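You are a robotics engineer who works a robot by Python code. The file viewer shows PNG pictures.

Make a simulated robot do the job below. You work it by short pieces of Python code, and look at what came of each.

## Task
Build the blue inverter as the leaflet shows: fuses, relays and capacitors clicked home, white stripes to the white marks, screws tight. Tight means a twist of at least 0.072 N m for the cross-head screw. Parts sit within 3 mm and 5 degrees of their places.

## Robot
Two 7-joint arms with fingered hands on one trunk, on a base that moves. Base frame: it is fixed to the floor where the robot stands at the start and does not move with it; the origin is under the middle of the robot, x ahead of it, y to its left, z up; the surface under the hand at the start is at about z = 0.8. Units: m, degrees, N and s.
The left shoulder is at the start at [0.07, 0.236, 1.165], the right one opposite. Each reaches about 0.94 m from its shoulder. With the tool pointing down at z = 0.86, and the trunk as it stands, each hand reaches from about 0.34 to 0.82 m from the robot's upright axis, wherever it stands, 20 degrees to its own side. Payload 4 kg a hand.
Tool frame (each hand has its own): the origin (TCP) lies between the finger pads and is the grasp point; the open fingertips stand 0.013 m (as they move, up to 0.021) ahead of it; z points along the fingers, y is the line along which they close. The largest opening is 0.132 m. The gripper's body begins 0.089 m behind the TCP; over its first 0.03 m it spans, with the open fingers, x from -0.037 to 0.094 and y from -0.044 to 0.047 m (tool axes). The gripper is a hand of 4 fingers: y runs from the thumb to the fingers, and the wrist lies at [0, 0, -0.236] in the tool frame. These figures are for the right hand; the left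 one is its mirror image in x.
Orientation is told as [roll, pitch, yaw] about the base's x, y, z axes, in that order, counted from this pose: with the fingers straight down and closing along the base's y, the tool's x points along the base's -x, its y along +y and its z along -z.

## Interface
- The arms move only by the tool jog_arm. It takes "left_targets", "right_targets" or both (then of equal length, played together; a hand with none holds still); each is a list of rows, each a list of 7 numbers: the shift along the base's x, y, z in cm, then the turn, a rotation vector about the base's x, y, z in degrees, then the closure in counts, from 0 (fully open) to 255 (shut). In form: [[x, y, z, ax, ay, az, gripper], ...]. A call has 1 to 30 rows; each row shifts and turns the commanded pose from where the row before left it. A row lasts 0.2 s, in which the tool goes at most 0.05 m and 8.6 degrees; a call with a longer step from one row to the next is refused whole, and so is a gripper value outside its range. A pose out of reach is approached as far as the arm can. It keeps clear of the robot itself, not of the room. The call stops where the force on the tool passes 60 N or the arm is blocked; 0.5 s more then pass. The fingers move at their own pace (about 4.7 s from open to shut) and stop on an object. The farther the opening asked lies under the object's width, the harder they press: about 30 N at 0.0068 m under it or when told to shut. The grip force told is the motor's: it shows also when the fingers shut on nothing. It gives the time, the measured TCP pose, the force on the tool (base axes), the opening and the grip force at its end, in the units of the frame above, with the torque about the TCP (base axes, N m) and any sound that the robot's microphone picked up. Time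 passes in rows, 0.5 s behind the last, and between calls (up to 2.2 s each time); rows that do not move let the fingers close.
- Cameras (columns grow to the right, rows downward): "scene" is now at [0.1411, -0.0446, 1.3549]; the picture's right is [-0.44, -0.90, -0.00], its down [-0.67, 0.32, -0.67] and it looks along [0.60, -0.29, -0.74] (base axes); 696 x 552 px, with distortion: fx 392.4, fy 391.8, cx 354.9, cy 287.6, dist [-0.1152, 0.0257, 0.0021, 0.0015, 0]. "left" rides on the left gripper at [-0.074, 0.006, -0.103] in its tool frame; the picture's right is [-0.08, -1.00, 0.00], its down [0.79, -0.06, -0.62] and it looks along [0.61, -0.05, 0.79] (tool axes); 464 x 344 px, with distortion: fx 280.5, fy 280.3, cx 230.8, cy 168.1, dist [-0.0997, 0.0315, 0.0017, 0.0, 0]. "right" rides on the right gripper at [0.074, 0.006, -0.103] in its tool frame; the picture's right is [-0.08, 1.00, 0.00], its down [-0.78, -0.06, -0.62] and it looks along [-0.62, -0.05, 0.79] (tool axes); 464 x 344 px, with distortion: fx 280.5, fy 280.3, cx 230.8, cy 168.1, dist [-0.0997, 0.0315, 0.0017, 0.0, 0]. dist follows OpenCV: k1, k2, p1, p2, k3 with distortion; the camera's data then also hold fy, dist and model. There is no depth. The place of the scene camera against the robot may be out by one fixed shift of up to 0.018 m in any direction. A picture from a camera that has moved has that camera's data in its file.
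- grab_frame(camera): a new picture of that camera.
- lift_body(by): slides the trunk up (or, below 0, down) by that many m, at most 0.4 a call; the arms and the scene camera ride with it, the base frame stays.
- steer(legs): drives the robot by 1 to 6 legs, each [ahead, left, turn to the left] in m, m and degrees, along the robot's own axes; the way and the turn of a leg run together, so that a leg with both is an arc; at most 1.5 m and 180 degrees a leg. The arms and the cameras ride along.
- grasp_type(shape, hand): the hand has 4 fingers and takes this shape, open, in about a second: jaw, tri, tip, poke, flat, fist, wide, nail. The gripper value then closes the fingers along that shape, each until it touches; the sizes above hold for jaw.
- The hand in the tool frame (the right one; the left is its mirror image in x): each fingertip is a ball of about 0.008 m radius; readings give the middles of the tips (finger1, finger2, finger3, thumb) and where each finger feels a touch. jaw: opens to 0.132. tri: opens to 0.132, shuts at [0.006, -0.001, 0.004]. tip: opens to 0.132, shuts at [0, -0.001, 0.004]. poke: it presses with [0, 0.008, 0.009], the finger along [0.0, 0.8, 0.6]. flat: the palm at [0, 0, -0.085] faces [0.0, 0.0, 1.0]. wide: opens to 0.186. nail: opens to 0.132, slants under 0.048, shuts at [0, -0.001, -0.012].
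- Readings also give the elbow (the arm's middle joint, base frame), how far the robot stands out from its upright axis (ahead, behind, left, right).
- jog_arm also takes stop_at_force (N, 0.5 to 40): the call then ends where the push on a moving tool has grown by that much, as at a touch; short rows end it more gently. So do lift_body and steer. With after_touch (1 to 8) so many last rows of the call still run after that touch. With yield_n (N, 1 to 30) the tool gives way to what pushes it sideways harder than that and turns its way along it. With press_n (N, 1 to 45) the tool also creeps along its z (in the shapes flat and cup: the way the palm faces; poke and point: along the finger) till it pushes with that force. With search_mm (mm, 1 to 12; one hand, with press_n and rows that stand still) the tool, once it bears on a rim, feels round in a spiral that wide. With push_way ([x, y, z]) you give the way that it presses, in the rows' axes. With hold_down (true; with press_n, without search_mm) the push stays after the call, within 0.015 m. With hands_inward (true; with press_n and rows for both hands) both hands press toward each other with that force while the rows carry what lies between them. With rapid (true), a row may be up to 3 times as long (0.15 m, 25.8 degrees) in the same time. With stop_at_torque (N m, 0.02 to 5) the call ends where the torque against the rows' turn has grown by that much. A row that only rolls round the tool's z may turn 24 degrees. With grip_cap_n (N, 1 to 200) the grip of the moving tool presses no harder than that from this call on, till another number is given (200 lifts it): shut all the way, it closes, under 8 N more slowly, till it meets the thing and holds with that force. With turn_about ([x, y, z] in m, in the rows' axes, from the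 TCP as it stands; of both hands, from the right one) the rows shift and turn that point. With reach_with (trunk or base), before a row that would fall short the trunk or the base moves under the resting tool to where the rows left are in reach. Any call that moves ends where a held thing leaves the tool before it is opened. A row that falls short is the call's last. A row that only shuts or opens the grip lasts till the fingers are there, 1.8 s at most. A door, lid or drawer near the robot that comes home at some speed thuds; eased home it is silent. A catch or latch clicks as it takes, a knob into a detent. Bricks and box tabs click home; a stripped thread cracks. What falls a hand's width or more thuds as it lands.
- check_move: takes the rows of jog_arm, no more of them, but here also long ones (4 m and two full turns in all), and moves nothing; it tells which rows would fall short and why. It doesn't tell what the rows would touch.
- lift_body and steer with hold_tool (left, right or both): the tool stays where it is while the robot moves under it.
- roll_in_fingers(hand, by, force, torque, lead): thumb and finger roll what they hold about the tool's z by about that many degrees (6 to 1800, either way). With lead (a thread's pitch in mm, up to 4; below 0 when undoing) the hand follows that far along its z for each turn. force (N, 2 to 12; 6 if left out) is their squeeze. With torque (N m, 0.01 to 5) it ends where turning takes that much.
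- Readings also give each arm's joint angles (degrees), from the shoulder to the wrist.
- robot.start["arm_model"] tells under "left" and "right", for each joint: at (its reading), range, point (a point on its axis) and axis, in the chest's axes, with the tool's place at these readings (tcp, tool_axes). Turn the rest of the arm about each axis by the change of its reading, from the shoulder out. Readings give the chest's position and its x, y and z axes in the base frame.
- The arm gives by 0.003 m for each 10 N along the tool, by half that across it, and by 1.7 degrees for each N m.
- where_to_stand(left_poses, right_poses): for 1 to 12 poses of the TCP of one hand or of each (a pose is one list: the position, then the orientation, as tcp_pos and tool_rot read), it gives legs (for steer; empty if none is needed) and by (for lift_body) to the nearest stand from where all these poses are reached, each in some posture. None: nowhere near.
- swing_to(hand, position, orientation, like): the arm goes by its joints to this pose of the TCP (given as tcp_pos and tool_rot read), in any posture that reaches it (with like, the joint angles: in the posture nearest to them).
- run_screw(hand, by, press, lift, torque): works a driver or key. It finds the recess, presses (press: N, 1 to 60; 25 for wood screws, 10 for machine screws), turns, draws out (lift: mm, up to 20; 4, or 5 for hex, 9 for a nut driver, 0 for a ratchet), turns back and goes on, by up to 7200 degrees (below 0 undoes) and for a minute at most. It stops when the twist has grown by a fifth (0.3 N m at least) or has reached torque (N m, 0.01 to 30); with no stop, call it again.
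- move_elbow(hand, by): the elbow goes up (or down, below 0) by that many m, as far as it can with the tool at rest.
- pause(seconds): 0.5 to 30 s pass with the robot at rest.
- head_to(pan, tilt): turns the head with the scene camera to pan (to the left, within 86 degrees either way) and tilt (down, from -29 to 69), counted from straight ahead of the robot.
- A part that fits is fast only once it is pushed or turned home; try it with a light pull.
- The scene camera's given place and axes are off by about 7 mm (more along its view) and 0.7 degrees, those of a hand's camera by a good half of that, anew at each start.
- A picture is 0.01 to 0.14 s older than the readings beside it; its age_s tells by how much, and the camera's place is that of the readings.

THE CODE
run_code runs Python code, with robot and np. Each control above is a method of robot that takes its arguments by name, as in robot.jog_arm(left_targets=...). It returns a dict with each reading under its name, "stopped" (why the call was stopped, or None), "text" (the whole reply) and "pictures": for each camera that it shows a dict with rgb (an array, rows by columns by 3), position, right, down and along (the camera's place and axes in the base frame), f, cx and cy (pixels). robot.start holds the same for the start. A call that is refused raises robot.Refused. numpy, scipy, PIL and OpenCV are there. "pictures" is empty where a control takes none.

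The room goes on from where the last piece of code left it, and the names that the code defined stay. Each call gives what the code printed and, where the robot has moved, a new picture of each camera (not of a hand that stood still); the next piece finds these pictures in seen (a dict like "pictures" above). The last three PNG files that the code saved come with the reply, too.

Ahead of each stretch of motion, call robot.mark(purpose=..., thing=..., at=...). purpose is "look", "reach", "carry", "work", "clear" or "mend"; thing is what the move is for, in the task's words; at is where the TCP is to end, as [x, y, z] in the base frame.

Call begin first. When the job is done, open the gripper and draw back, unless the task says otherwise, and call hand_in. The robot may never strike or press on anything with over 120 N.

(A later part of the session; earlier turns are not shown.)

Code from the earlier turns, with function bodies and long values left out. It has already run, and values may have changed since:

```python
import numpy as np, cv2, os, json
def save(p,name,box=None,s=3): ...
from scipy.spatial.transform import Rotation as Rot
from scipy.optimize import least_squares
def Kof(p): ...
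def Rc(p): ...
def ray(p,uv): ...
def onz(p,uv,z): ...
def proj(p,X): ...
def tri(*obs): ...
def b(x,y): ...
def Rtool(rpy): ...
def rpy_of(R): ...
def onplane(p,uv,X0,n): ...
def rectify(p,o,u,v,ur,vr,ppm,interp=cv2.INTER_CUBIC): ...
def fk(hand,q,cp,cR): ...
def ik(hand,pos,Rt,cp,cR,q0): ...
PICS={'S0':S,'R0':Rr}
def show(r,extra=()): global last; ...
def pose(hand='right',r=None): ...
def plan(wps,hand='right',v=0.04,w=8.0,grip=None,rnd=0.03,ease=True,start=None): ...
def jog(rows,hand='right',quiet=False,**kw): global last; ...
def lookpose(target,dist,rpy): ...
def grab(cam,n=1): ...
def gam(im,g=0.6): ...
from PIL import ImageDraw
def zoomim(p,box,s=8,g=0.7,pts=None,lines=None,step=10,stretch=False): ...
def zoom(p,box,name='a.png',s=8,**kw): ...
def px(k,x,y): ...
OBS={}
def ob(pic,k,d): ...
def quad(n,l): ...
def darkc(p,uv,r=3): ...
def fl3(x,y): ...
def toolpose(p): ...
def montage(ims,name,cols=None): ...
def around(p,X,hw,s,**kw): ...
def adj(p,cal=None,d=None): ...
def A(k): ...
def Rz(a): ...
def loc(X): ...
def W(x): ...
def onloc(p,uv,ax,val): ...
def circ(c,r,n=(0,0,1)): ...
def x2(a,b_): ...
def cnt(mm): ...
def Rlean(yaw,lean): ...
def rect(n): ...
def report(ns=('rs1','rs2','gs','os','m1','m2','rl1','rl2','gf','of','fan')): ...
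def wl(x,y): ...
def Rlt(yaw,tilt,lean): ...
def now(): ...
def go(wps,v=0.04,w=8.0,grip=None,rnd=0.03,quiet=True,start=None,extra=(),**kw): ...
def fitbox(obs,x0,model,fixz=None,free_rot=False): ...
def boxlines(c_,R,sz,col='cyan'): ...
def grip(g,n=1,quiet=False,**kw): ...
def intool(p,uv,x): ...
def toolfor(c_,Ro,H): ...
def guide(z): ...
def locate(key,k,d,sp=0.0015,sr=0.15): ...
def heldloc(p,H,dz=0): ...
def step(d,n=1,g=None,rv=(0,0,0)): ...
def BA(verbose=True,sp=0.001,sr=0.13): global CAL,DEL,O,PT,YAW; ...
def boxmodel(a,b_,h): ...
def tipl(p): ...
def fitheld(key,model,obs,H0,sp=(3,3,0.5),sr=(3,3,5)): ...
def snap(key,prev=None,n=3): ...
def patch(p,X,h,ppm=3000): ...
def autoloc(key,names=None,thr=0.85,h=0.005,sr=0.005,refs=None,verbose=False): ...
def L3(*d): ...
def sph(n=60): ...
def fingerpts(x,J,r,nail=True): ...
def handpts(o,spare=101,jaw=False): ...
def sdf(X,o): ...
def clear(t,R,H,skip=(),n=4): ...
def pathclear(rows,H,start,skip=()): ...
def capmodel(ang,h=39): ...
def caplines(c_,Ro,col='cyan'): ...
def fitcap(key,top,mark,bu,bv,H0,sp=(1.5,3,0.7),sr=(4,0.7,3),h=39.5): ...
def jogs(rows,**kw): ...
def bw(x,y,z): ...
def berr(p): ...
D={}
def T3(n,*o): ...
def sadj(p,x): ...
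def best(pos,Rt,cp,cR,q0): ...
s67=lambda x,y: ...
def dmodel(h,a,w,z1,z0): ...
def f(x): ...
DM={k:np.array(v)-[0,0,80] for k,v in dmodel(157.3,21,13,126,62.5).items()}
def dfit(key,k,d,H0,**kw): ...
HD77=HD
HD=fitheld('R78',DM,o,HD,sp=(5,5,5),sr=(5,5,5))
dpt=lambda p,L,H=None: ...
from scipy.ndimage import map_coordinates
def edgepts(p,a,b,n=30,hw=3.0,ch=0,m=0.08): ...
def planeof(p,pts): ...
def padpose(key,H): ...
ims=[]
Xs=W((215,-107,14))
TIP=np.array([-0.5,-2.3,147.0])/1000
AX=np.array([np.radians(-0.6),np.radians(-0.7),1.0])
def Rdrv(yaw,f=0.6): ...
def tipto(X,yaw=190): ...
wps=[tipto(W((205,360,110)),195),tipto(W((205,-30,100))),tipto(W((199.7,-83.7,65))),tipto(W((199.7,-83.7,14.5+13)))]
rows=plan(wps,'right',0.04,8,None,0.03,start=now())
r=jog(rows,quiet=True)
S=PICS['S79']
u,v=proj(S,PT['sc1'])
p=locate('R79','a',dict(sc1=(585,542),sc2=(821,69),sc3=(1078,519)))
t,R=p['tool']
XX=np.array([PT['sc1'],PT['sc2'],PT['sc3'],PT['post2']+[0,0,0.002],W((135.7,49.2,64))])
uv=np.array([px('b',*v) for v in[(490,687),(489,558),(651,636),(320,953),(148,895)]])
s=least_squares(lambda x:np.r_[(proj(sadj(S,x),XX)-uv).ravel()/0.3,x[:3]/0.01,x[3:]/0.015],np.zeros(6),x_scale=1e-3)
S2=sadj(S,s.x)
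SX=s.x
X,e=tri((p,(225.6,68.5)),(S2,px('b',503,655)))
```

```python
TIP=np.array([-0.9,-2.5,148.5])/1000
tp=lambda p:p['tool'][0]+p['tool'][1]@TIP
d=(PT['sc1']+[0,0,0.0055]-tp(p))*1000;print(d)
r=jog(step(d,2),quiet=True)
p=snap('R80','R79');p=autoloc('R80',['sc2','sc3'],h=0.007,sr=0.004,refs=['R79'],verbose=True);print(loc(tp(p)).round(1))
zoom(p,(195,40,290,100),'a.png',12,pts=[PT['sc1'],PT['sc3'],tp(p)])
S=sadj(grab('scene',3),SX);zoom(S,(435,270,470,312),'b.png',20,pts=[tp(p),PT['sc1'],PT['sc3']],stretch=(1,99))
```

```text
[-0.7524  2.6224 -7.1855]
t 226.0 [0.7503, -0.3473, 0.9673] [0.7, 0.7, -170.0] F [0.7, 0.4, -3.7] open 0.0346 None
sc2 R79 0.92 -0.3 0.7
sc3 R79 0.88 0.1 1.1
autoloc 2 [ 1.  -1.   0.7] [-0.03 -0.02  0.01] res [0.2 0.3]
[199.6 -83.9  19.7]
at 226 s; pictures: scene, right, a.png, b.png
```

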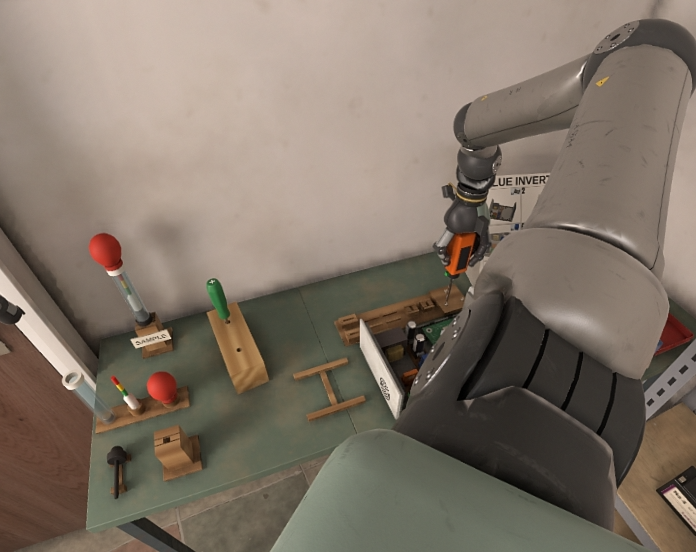

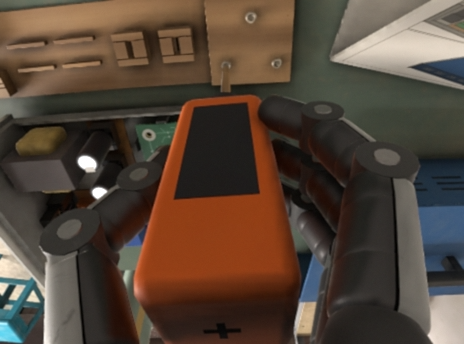

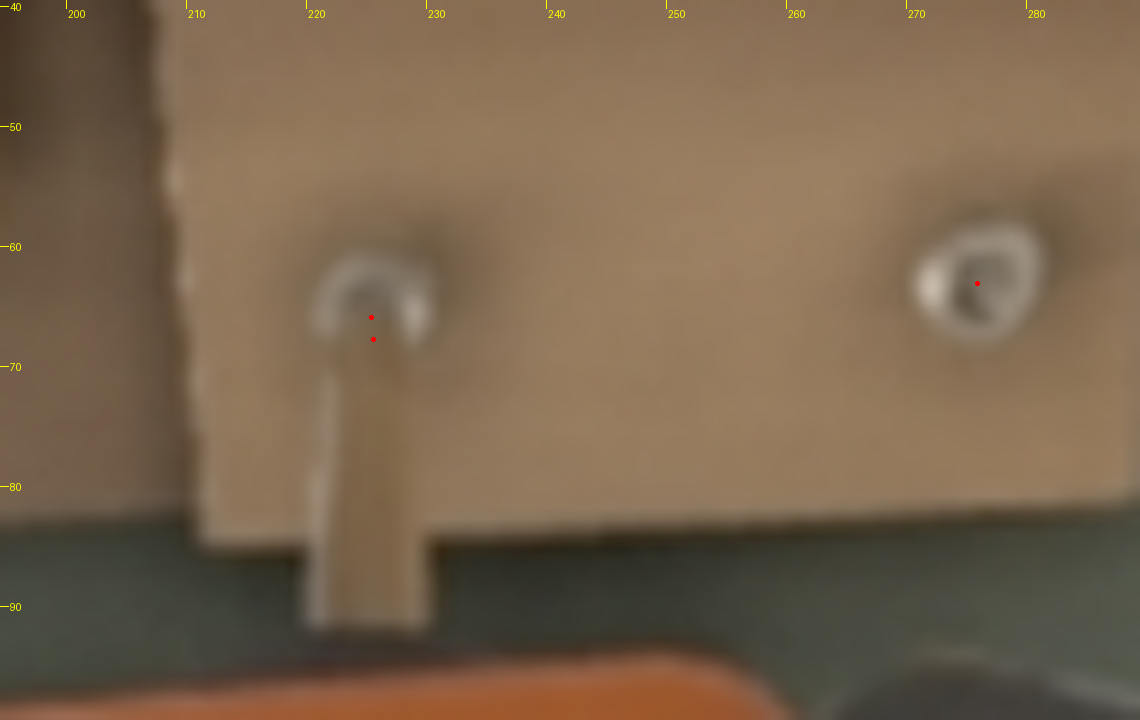

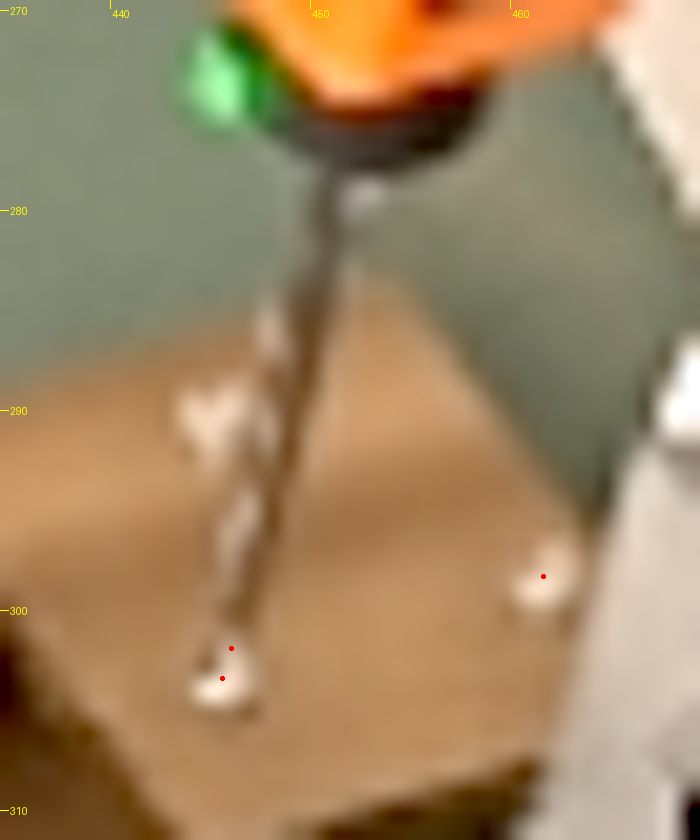

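```python
robot.mark(purpose='work',thing='first cross-head screw',at=[float(x) for x in now()[0]+[0,0,0.012]])
r=robot.run_screw(hand='right',by=360,press=6,lift=20);last=r;print(r['text'][r['text'].find('right_tcp_pos'):])
p=snap('R81','R80');print(loc(tp(p)).round(1),padpose('R81',HD))
zoom(p,(195,40,290,100),'a.png',12,pts=[PT['sc1'],PT['sc3'],tp(p)])
S=sadj(grab('scene',3),SX);zoom(S,(435,270,470,312),'b.png',20,pts=[tp(p),PT['sc1'],PT['sc3']],stretch=(1,99))
```

```text
right_tcp_pos: [0.7486, -0.3455, 0.9617]
right_tool_rot: [1.2, 1.2, 123.9]
right_force: [-0.8, 1.0, -3.2]
right_ft_torque: [0.01, 0.03, -0.01]
right_opening: 0.0352
right_grip_force: 29.5
right_shape: jaw
right_fingertips: [[0.0233, 0.0233, 0.0049], [-0.0004, 0.0267, 0.0049], [-0.0235, 0.0221, 0.0049], [-0.0002, -0.0289, 0.0034]]
right_touch: [[0.0189, 0.0197, 0.0055], [0.0, 0.0209, 0.0044], [-0.0187, 0.0178, 0.0052], [0.0007, -0.021, 0.0033]]
right_joint angles: [25.9, 110.7, -63.2, 80.6, -58.3, 22.3, -93.8]
right_elbow: [0.4802, -0.3518, 1.3963]
trunk travel left (down, up): [-0.785, 0.155]
robot x, y, heading: [0.0262, 0.0012, 48.5]
stands out: [0.583, 0.288, 0.294, 0.861]
chest position: [0.0337, -0.0033, 1.3053]
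chest axes: [[0.6649, 0.7469, -0.0024], [-0.7469, 0.6649, 0.0031], [0.0039, -0.0003, 1.0]]
head pan, tilt: [-60.9, 43.9]
turned: 0.0
stopped: the bit has found no recess
[198.5 -84.5  13.5] ({'tl': array([174.2118, 198.7802]), 'tr': array([260.7046, 192.8974]), 'br': array([247.3002, 101.9675]), 'bl': array([193.9833, 106.604 ])}, array([-0.7147, -0.9532]))
at 320 s; pictures: scene, right, a.png, b.png
```

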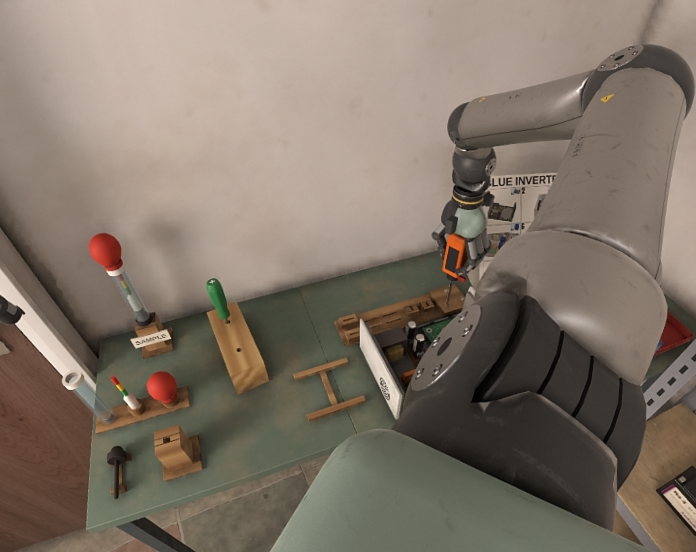

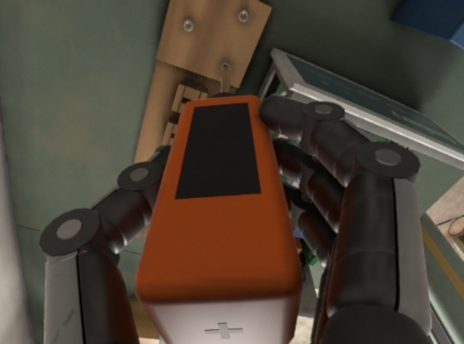

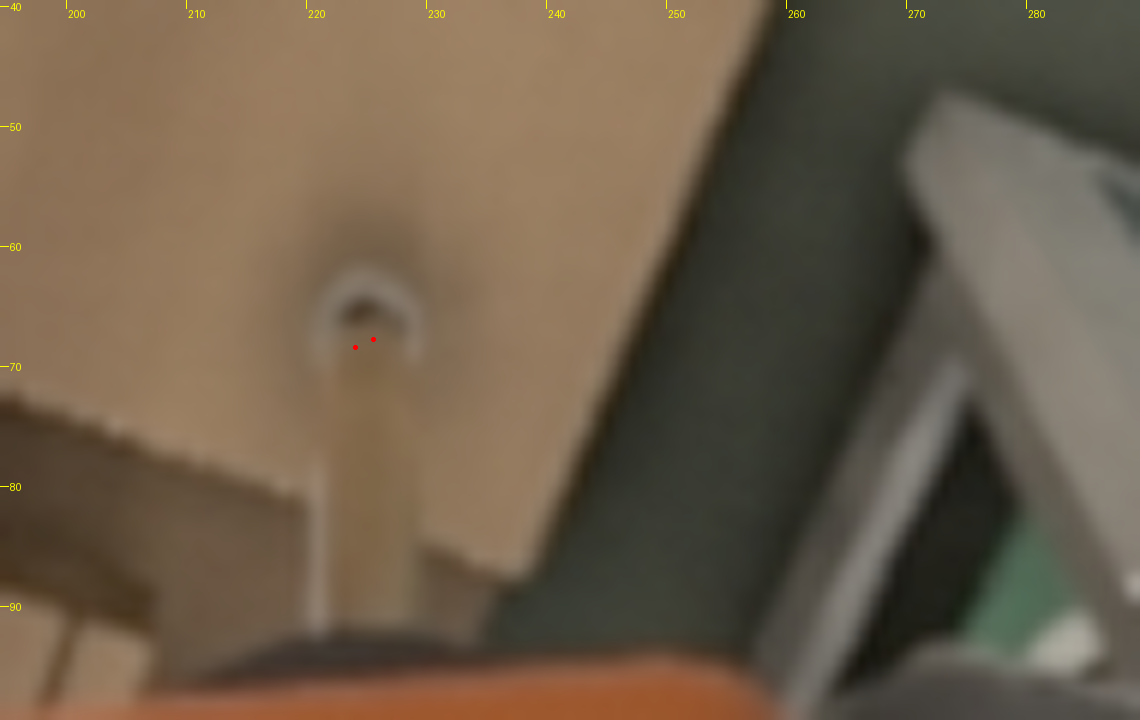

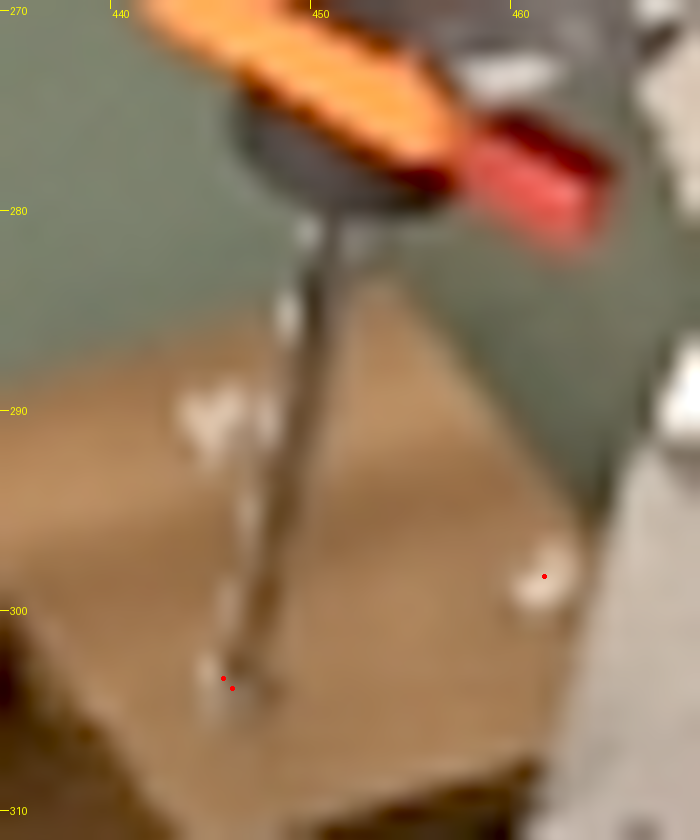

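```python
r=jog(step((0,0,-5),8),quiet=True,stop_at_force=4);print(r['right_ft_torque'])
p=snap('R82','R81');print(loc(tp(p)).round(1))
r=jog(step((0,0,3),2)+step((0,0,19),4),quiet=True)
p=snap('R83','R81');print(loc(tp(p)).round(1))
zoom(p,(195,40,290,100),'a.png',12,pts=[PT['sc1'],PT['sc3'],tp(p)])
S=sadj(grab('scene',3),SX);zoom(S,(435,270,470,312),'b.png',20,pts=[tp(p),PT['sc1'],PT['sc3']],stretch=(1,99))
```

```text
t 321.5 [0.7487, -0.3435, 0.962] [1.2, 1.2, 123.9] F [0.3, 0.3, -1.2] open 0.0352 stopped in row 7 (right hand): the force on the tool changed by as much as was asked; the commanded pose now lies on the row's line, as far along as the tool got
[0.01, -0.01, 0.06]
[198.7 -84.   12. ]
t 323.1 [0.7494, -0.3458, 0.9818] [1.2, 1.3, 123.9] F [-0.1, 0.0, -2.5] open 0.0352 None
[197.8 -83.5  35.6]
at 323 s; pictures: scene, right, a.png, b.png
```

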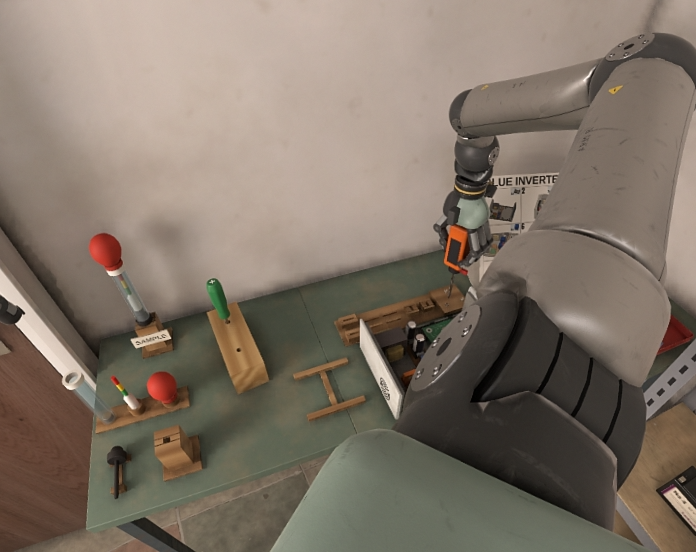

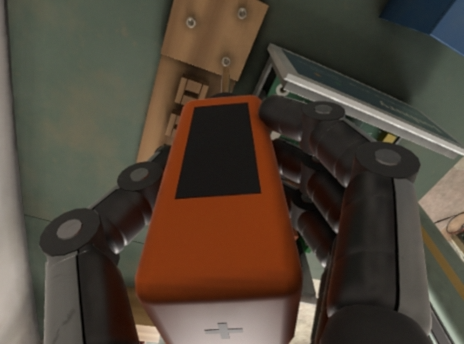

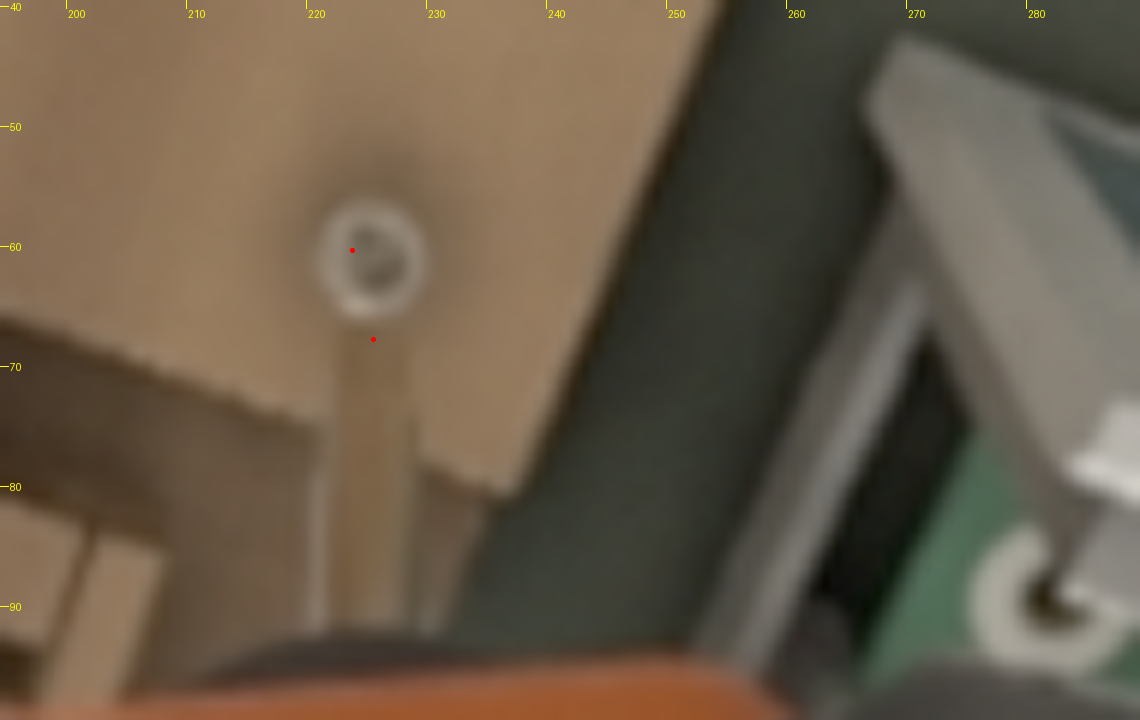

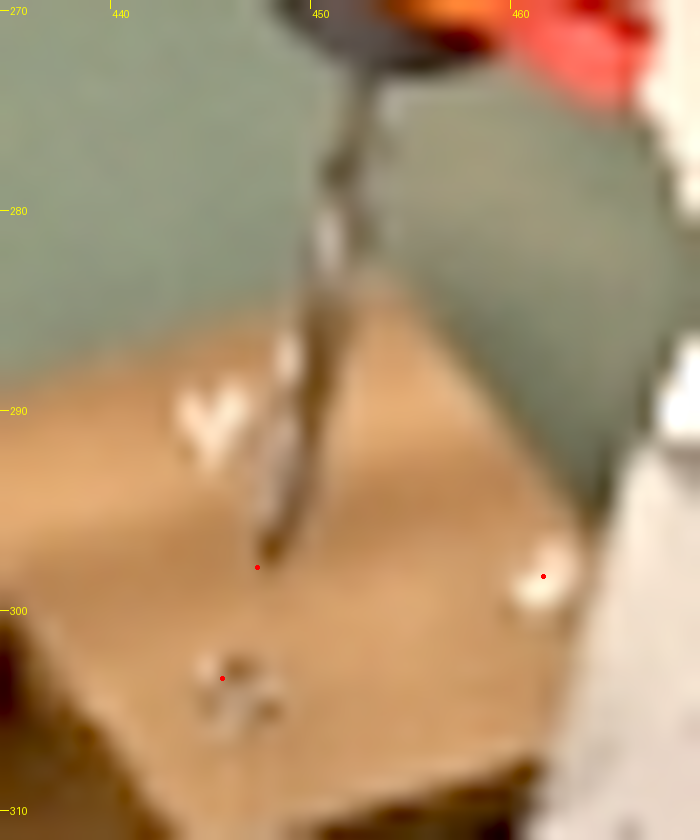

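```python
PICS['R83']=grab('right',8)
p=autoloc('R83',['sc2','sc3'],thr=0.6,h=0.007,sr=0.004,refs=['R79'],verbose=True);print('tip',loc(tp(p)).round(1),'sc1',loc(onz(p,px('a',372,260),0.8144)).round(1))
for k in('R81','R82'):
    q=autoloc(k,['sc2','sc3'],thr=0.6,h=0.007,sr=0.004,refs=['R79']);print('tip',loc(tp(q)).round(1))
ims=[]
for n in('sc1','sc2'):
    for k in('R40','R41','R42','R43'):
        ims.append(around(A(k),PT[n],14,12,stretch=(1,99.5),step=1000))
for n in('sc1','sc2','sc3'): ims.append(around(p,PT[n],8,21,stretch=(1,99.5),step=1000))
montage(ims,'d.png',4)
```

```text
sc2 R79 0.92 -0.7 1.5
sc3 R79 0.67 -0.6 1.6
autoloc 2 [ 0.8 -1.7  0. ] [-0.04 -0.02 -0.  ] res [0.1 0.1]
tip [198.2 -85.1  35.5] sc1 [198.3 -85.1  14.4]
autoloc 2 [-0.  -0.5  0.6] [-0.02 -0.    0.  ] res [0.2 0.2]
tip [198.  -84.4  13.7]
autoloc 2 [ 0.2 -0.5  0.5] [-0.01 -0.01  0.02] res [0.2 0.2]
tip [198.6 -84.2  12.4]
at 323 s; pictures: d.png
```

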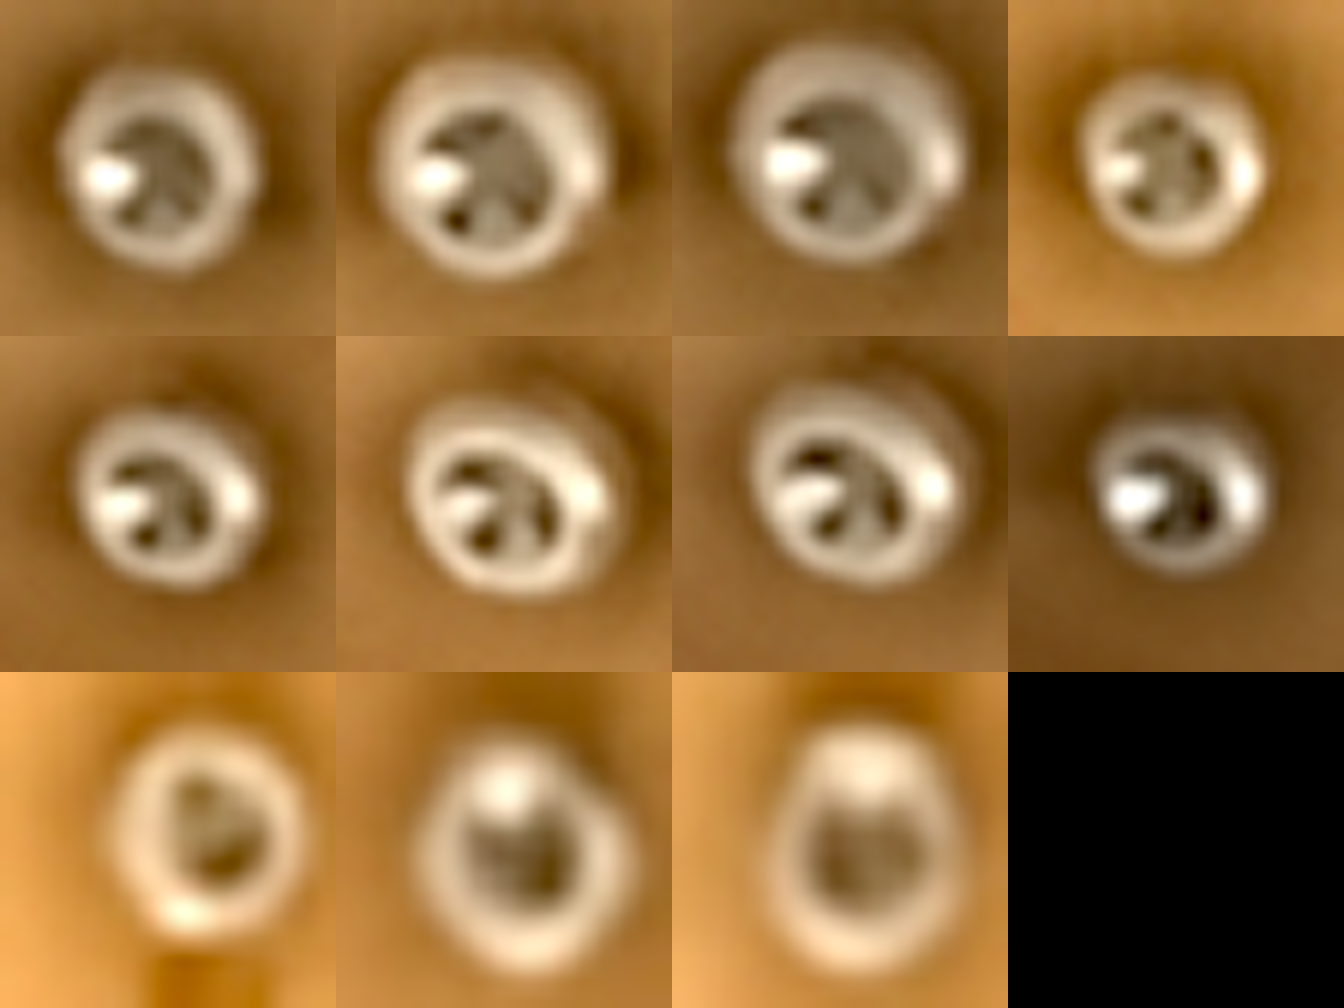

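```python
zoom(A('R50'),(195,225,290,290),'a.png',14,stretch=(1,99.8))
zoom(A('R47'),(195,255,290,320),'b.png',14,stretch=(1,99.8))
zoom(p,(150,0,280,100),'c.png',10,stretch=(1,99.8))
```

```text
at 323 s; pictures: a.png, b.png, c.png
```

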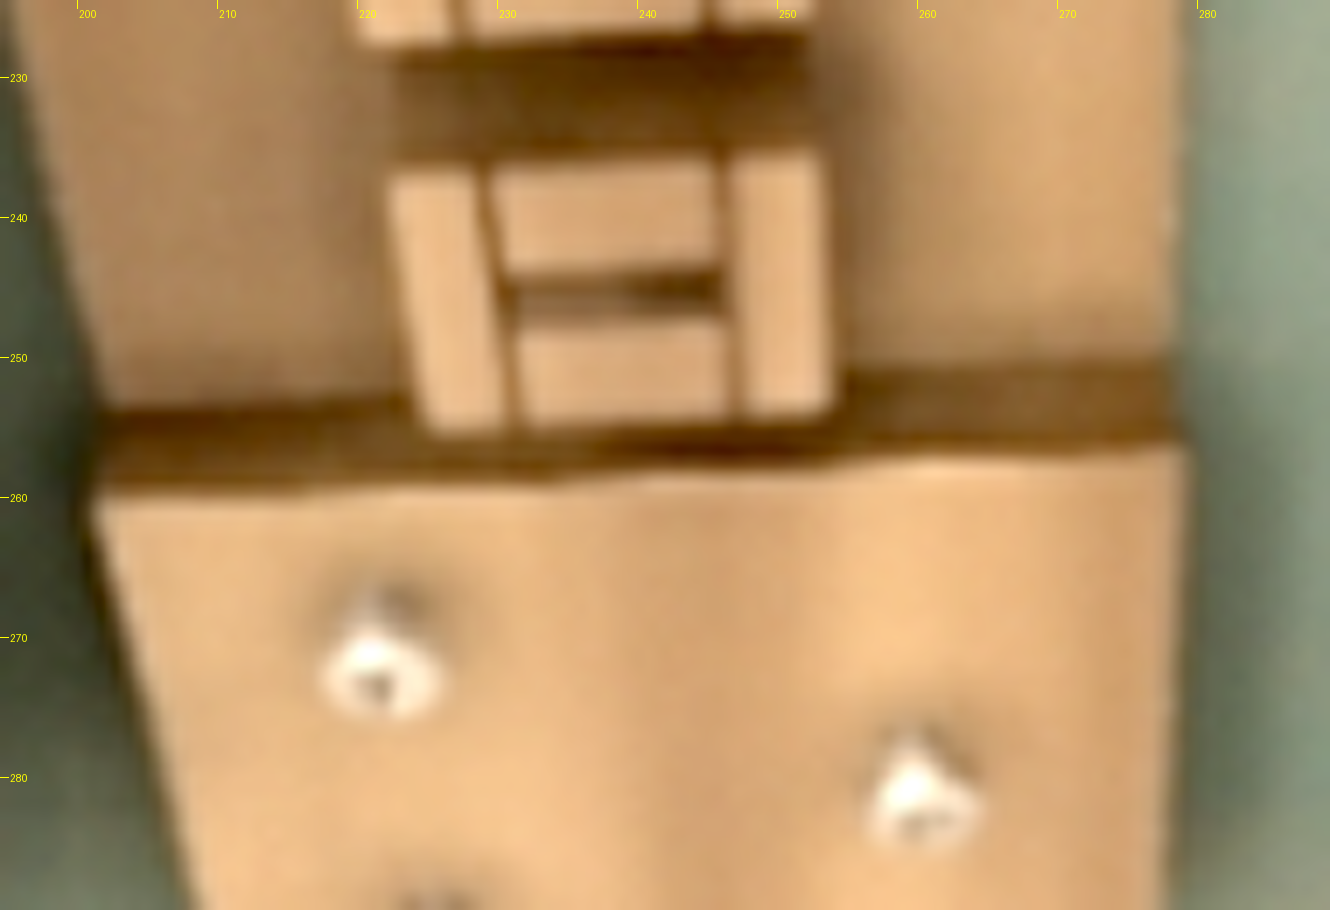

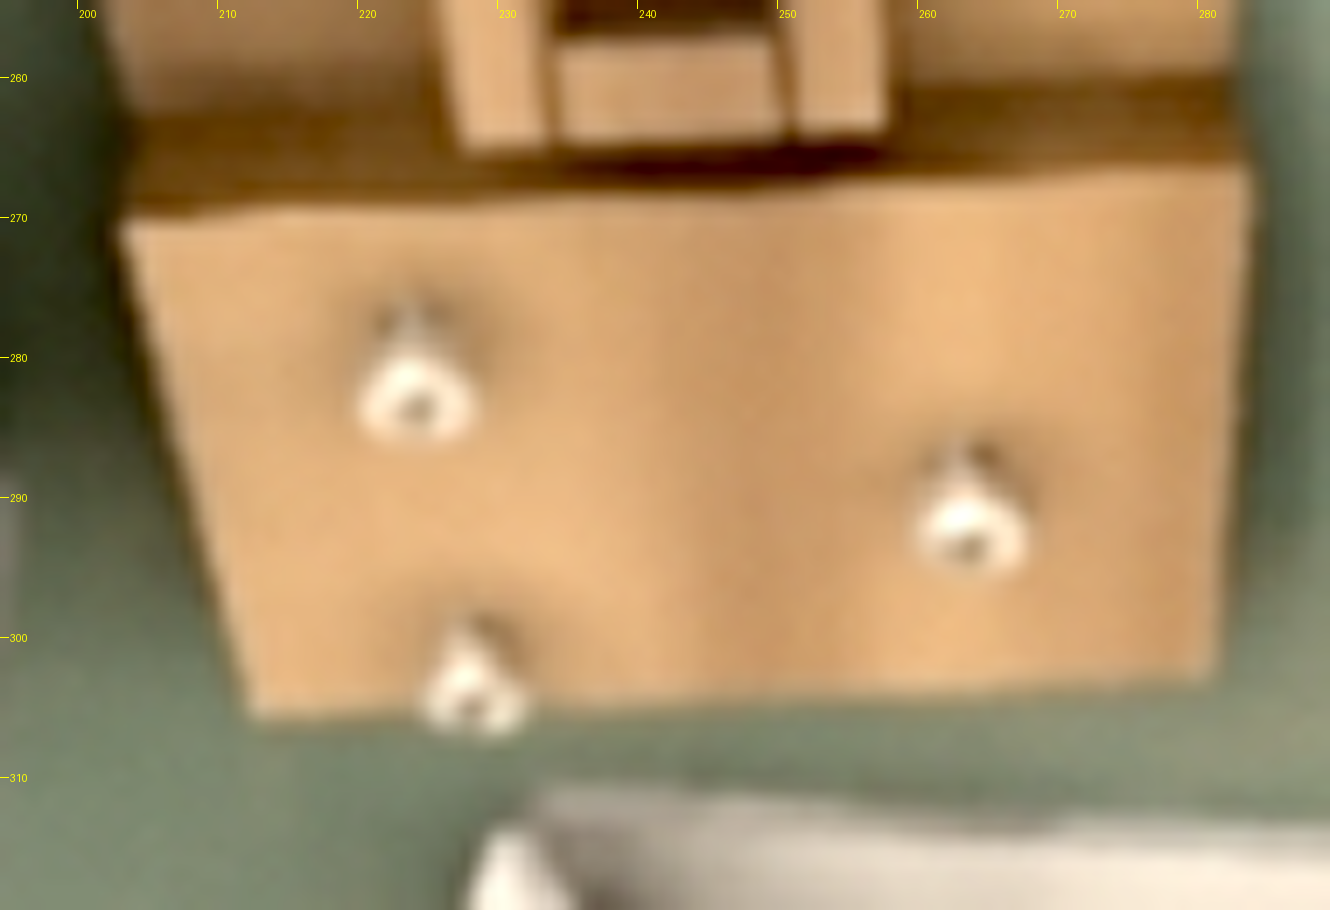

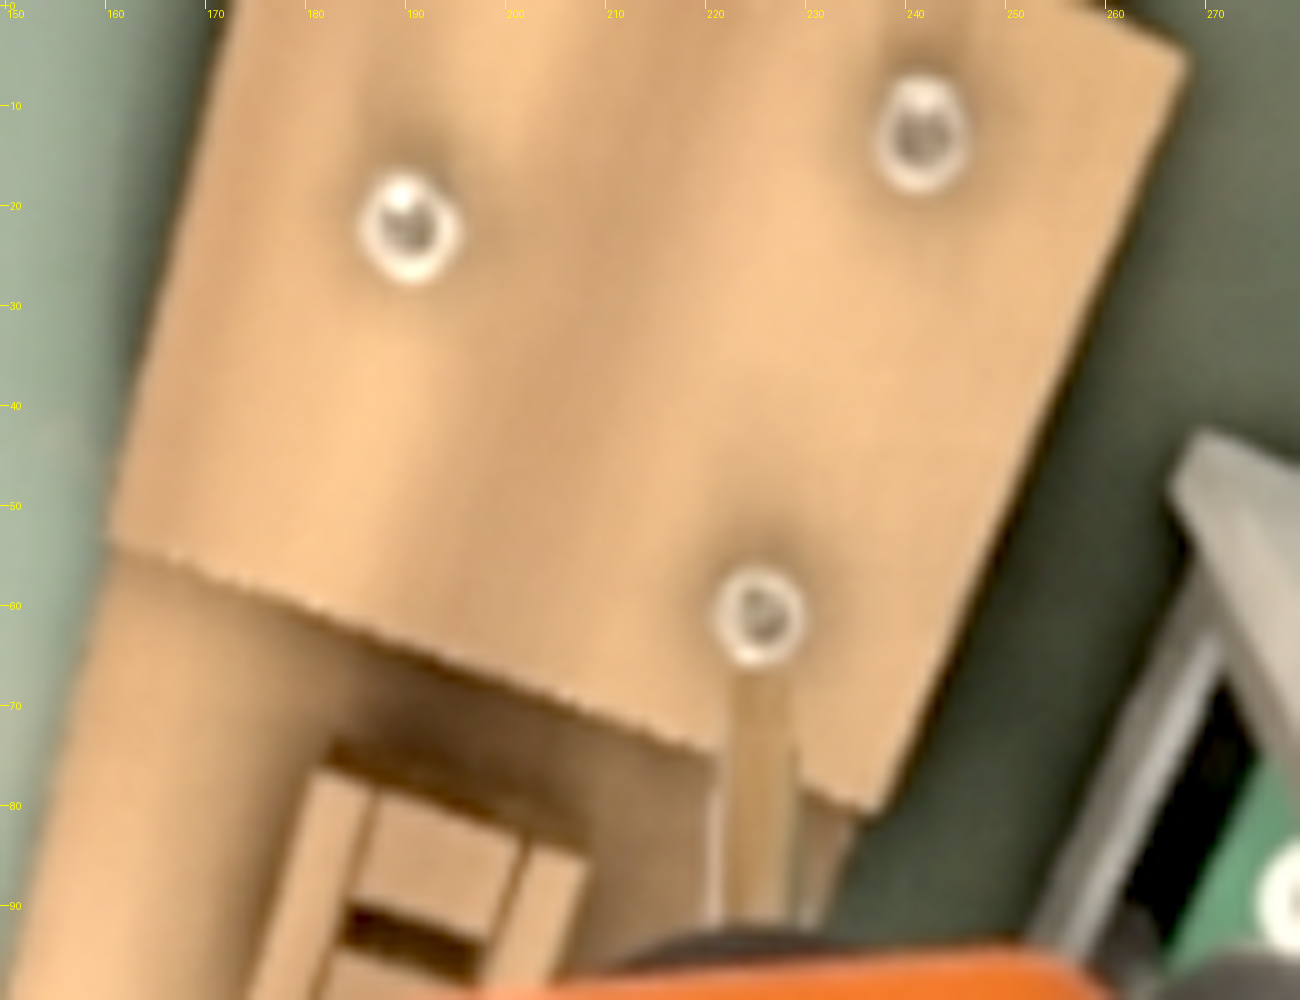

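```python
T3('k_nl',('R47','b',(118,222)),('R83','c',(880,815)),('R50','a',(90,503)))
T3('k_fl',('R47','b',(1252,168)),('R83','c',(107,540)),('R50','a',(1188,447)))
T3('k_nr',('R47','b',(248,722)),('R83','c',(1191,55)))
T3('s2',('R47','b',(971,545)),('R83','c',(410,232)),('R50','a',(925,819)))
T3('s3',('R47','b',(473,706)),('R83','c',(921,138)))
print(tri((A('R47'),px('b',417,408)),(A('R50'),px('a',381,685)),(A('R79'),OBS['sc1']['R79'])),loc(tri((A('R47'),px('b',417,408)),(A('R50'),px('a',381,685)),(A('R79'),OBS['sc1']['R79']))[0]))
zb=np.mean([D[k][2] for k in('k_nl','k_fl','k_nr')])
for xy in[(412,325),(965,460),(468,630),(375,325),(450,325)]: print(loc(onz(A('R47'),px('b',*xy),zb)).round(1))
for xy in[(358,410),(478,410)]: print(loc(onz(A('R47'),px('b',*xy),0.8144)).round(1))
S0_=sadj(PICS['S79'],SX);S=sadj(grab('scene',8),SX)
montage([zoomim(S0_,(435,283,470,315),20,stretch=(1,99.8)),zoomim(S,(435,283,470,315),20,stretch=(1,99.8))],'d.png')
print(S0_['position'],S['position'],proj(S0_,PT['sc1']),proj(S,PT['sc1']),proj(S,W((198.3,-85.1,14.4))))
```

```text
k_nl [ 0.7273 -0.3347  0.8085] [179.1 -69.    8.5] [array([-0.3,  0.4]), array([0.1, 0. ]), array([ 0.3, -0.4])]
k_fl [ 0.8074 -0.3227  0.8083] [260.1 -68.6   8.3] [array([-0.1,  0.3]), array([-0.1, -0. ]), array([-0. , -0.3])]
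k_nr [ 0.7384 -0.4097  0.8085] [ 179.3 -144.8    8.5] [array([ 0.1, -0. ]), array([0.1, 0. ])]
s2 [ 0.7928 -0.3635  0.8154] [ 239.8 -106.8   15.4] [array([0.2, 0.3]), array([0.1, 0. ]), array([-0.1, -0.3])]
s3 [ 0.7565 -0.3923  0.8148] [ 199.8 -130.2   14.8] [array([ 0.1, -0. ]), array([0.2, 0.1])]
(array([ 0.7498, -0.3464,  0.8153]), [array([0.1, 0.3]), array([ 0.4, -0.5]), array([0.1, 0.6])]) [199.7261 -83.8598  15.3265]
[199.2 -83.5   8.4]
[ 239.7 -106.2    8.4]
[ 199.2 -130.1    8.4]
[196.4 -83.3   8.4]
[202.  -83.7   8.4]
[195.2 -84.8  14.4]
[203.9 -85.4  14.4]
[0.1611 0.0177 1.5046] [0.161  0.0178 1.5046] [445.6239 303.4129] [445.6356 303.4413] [446.4338 303.6648]
at 323 s; pictures: d.png
```

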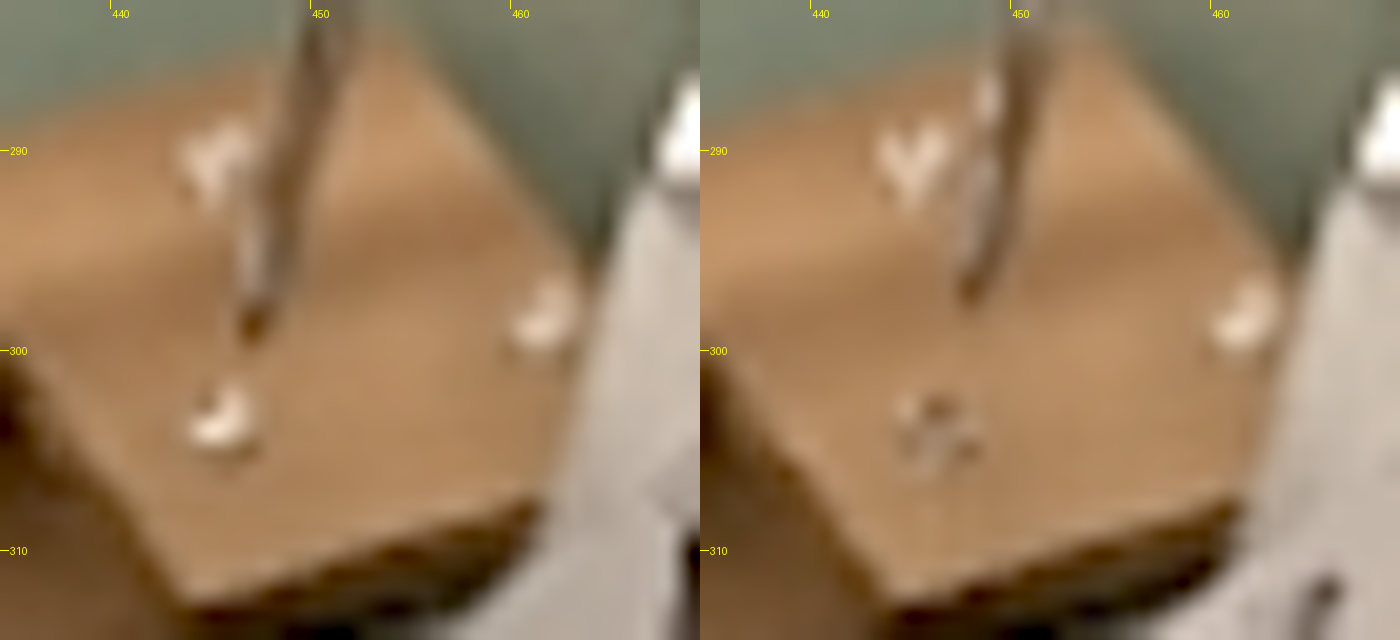

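```python
robot.mark(purpose='mend',thing='first cross-head screw',at=[float(x) for x in now()[0]+[0,0,-0.022]])
def mf(r): print('   mean F',r.get('right_mean force'),'T',r['right_ft_torque'],[l for l in r['text'].split('\n') if 'sound' in l or 'heard' in l])
r=jog(step((0,0,-16),3)+step((0,0,0),3),quiet=True);mf(r)
p=snap('R84','R83');p=autoloc('R84',['sc2','sc3'],thr=0.6,h=0.007,sr=0.004,refs=['R79']);print(loc(tp(p)).round(1))
r=jog(step((0,0,-5),4)+step((0,0,0),4),quiet=True);mf(r)
p=snap('R85','R84');p=autoloc('R85',['sc2','sc3'],thr=0.6,h=0.007,sr=0.004,refs=['R79']);print(loc(tp(p)).round(1))
montage([zoomim(A(k),(210,52,240,84),20,stretch=(1,99.8)) for k in('R84','R85','R82')],'a.png')
```

```text
t 324.3 [0.7471, -0.3464, 0.9648] [1.2, 1.2, 123.9] F [-0.4, -0.5, -3.1] open 0.0352 None
   mean F [-0.03, -0.14, -3.38] T [-0.03, -0.02, 0.0] []
autoloc 2 [0.3 0.  0.3] [ 0.   -0.01  0.01] res [0.1 0.1]
[198.2 -85.4  18.8]
t 326.0 [0.7484, -0.3449, 0.9628] [1.2, 1.2, 123.9] F [-0.7, 0.4, -2.4] open 0.0352 None
   mean F [-0.2, 0.14, -3.24] T [-0.03, -0.04, 0.02] []
autoloc 2 [ 0.6 -0.9  0.3] [-0.02 -0.02  0.01] res [0.1 0.2]
[198.  -84.7  14.5]
at 326 s; pictures: scene, right, a.png
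```

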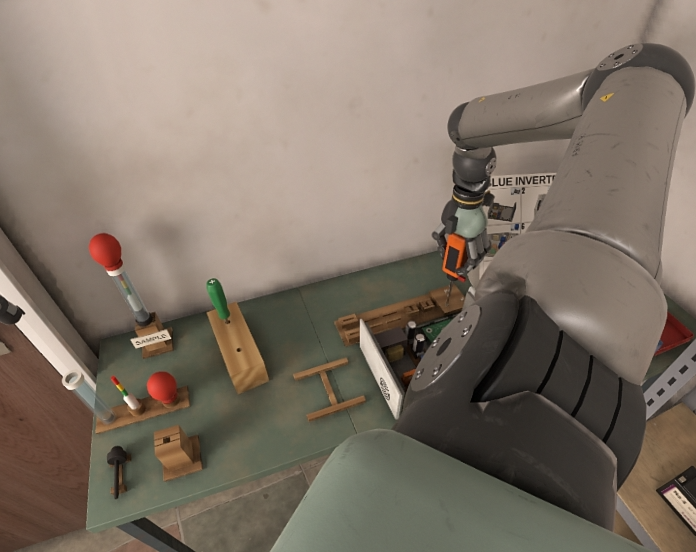

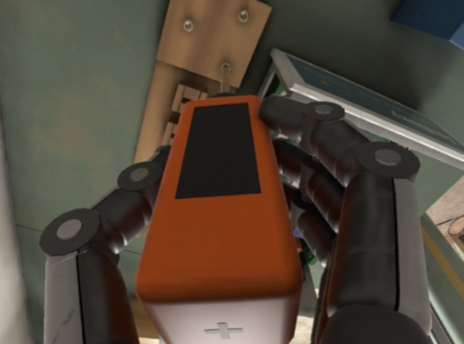

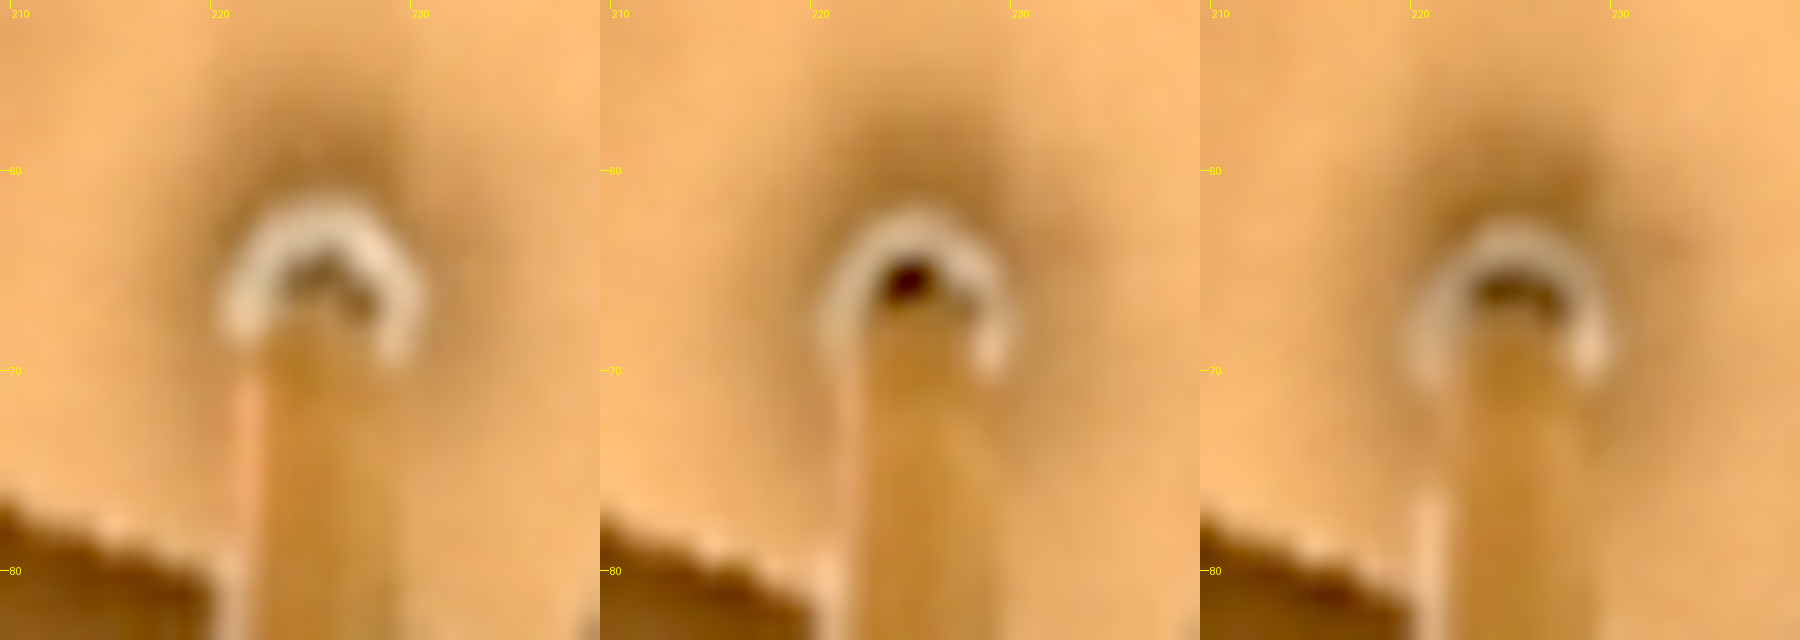

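```python
r=jog(step((0,0,-1.2),2)+step(L3(1.5,1.3,0),3)+step((0,0,0),4),quiet=True);mf(r)
p=snap('R86','R85');p=autoloc('R86',['sc2','sc3'],thr=0.6,h=0.007,sr=0.004,refs=['R79']);print(loc(tp(p)).round(1))
r=jog(step((0,0,-1.5),2)+step((0,0,0),4),quiet=True);mf(r)
p=snap('R87','R86');p=autoloc('R87',['sc2','sc3'],thr=0.6,h=0.007,sr=0.004,refs=['R79']);print(loc(tp(p)).round(1))
montage([zoomim(A(k),(210,52,240,84),20,stretch=(1,99.8),pts=[W((199.6,-83.7,15.2))]) for k in('R85','R86','R87')],'a.png')
print(padpose('R85',HD),padpose('R87',HD))
```

```text
t 327.9 [0.7483, -0.3437, 0.9609] [1.2, 1.3, 123.9] F [1.0, 0.3, -1.8] open 0.0352 None
   mean F [-0.06, -0.04, -2.18] T [0.0, -0.03, 0.06] []
autoloc 2 [ 1.  -0.3  0.1] [-0.01 -0.02 -0.  ] res [0.1 0.1]
[199.4 -82.9  12.1]
t 329.2 [0.748, -0.344, 0.9607] [1.2, 1.3, 123.9] F [-0.6, -0.6, 0.7] open 0.0352 None
   mean F [-0.12, -0.05, 0.73] T [0.0, 0.0, 0.0] []
autoloc 2 [ 1.1 -0.3  0.1] [-0.01 -0.03  0.01] res [0.1 0.1]
[199.2 -83.2  11.9]
({'tl': array([174.1603, 198.6794]), 'tr': array([260.6648, 192.7918]), 'br': array([247.2979, 101.9852]), 'bl': array([194.0101, 106.6082])}, array([-0.7758, -0.9436])) ({'tl': array([174.5663, 199.2022]), 'tr': array([261.1949, 193.2111]), 'br': array([247.2543, 102.0736]), 'bl': array([193.8765, 106.7976])}, array([-0.6947, -1.0962]))
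at 329 s; pictures: scene, a.png
```

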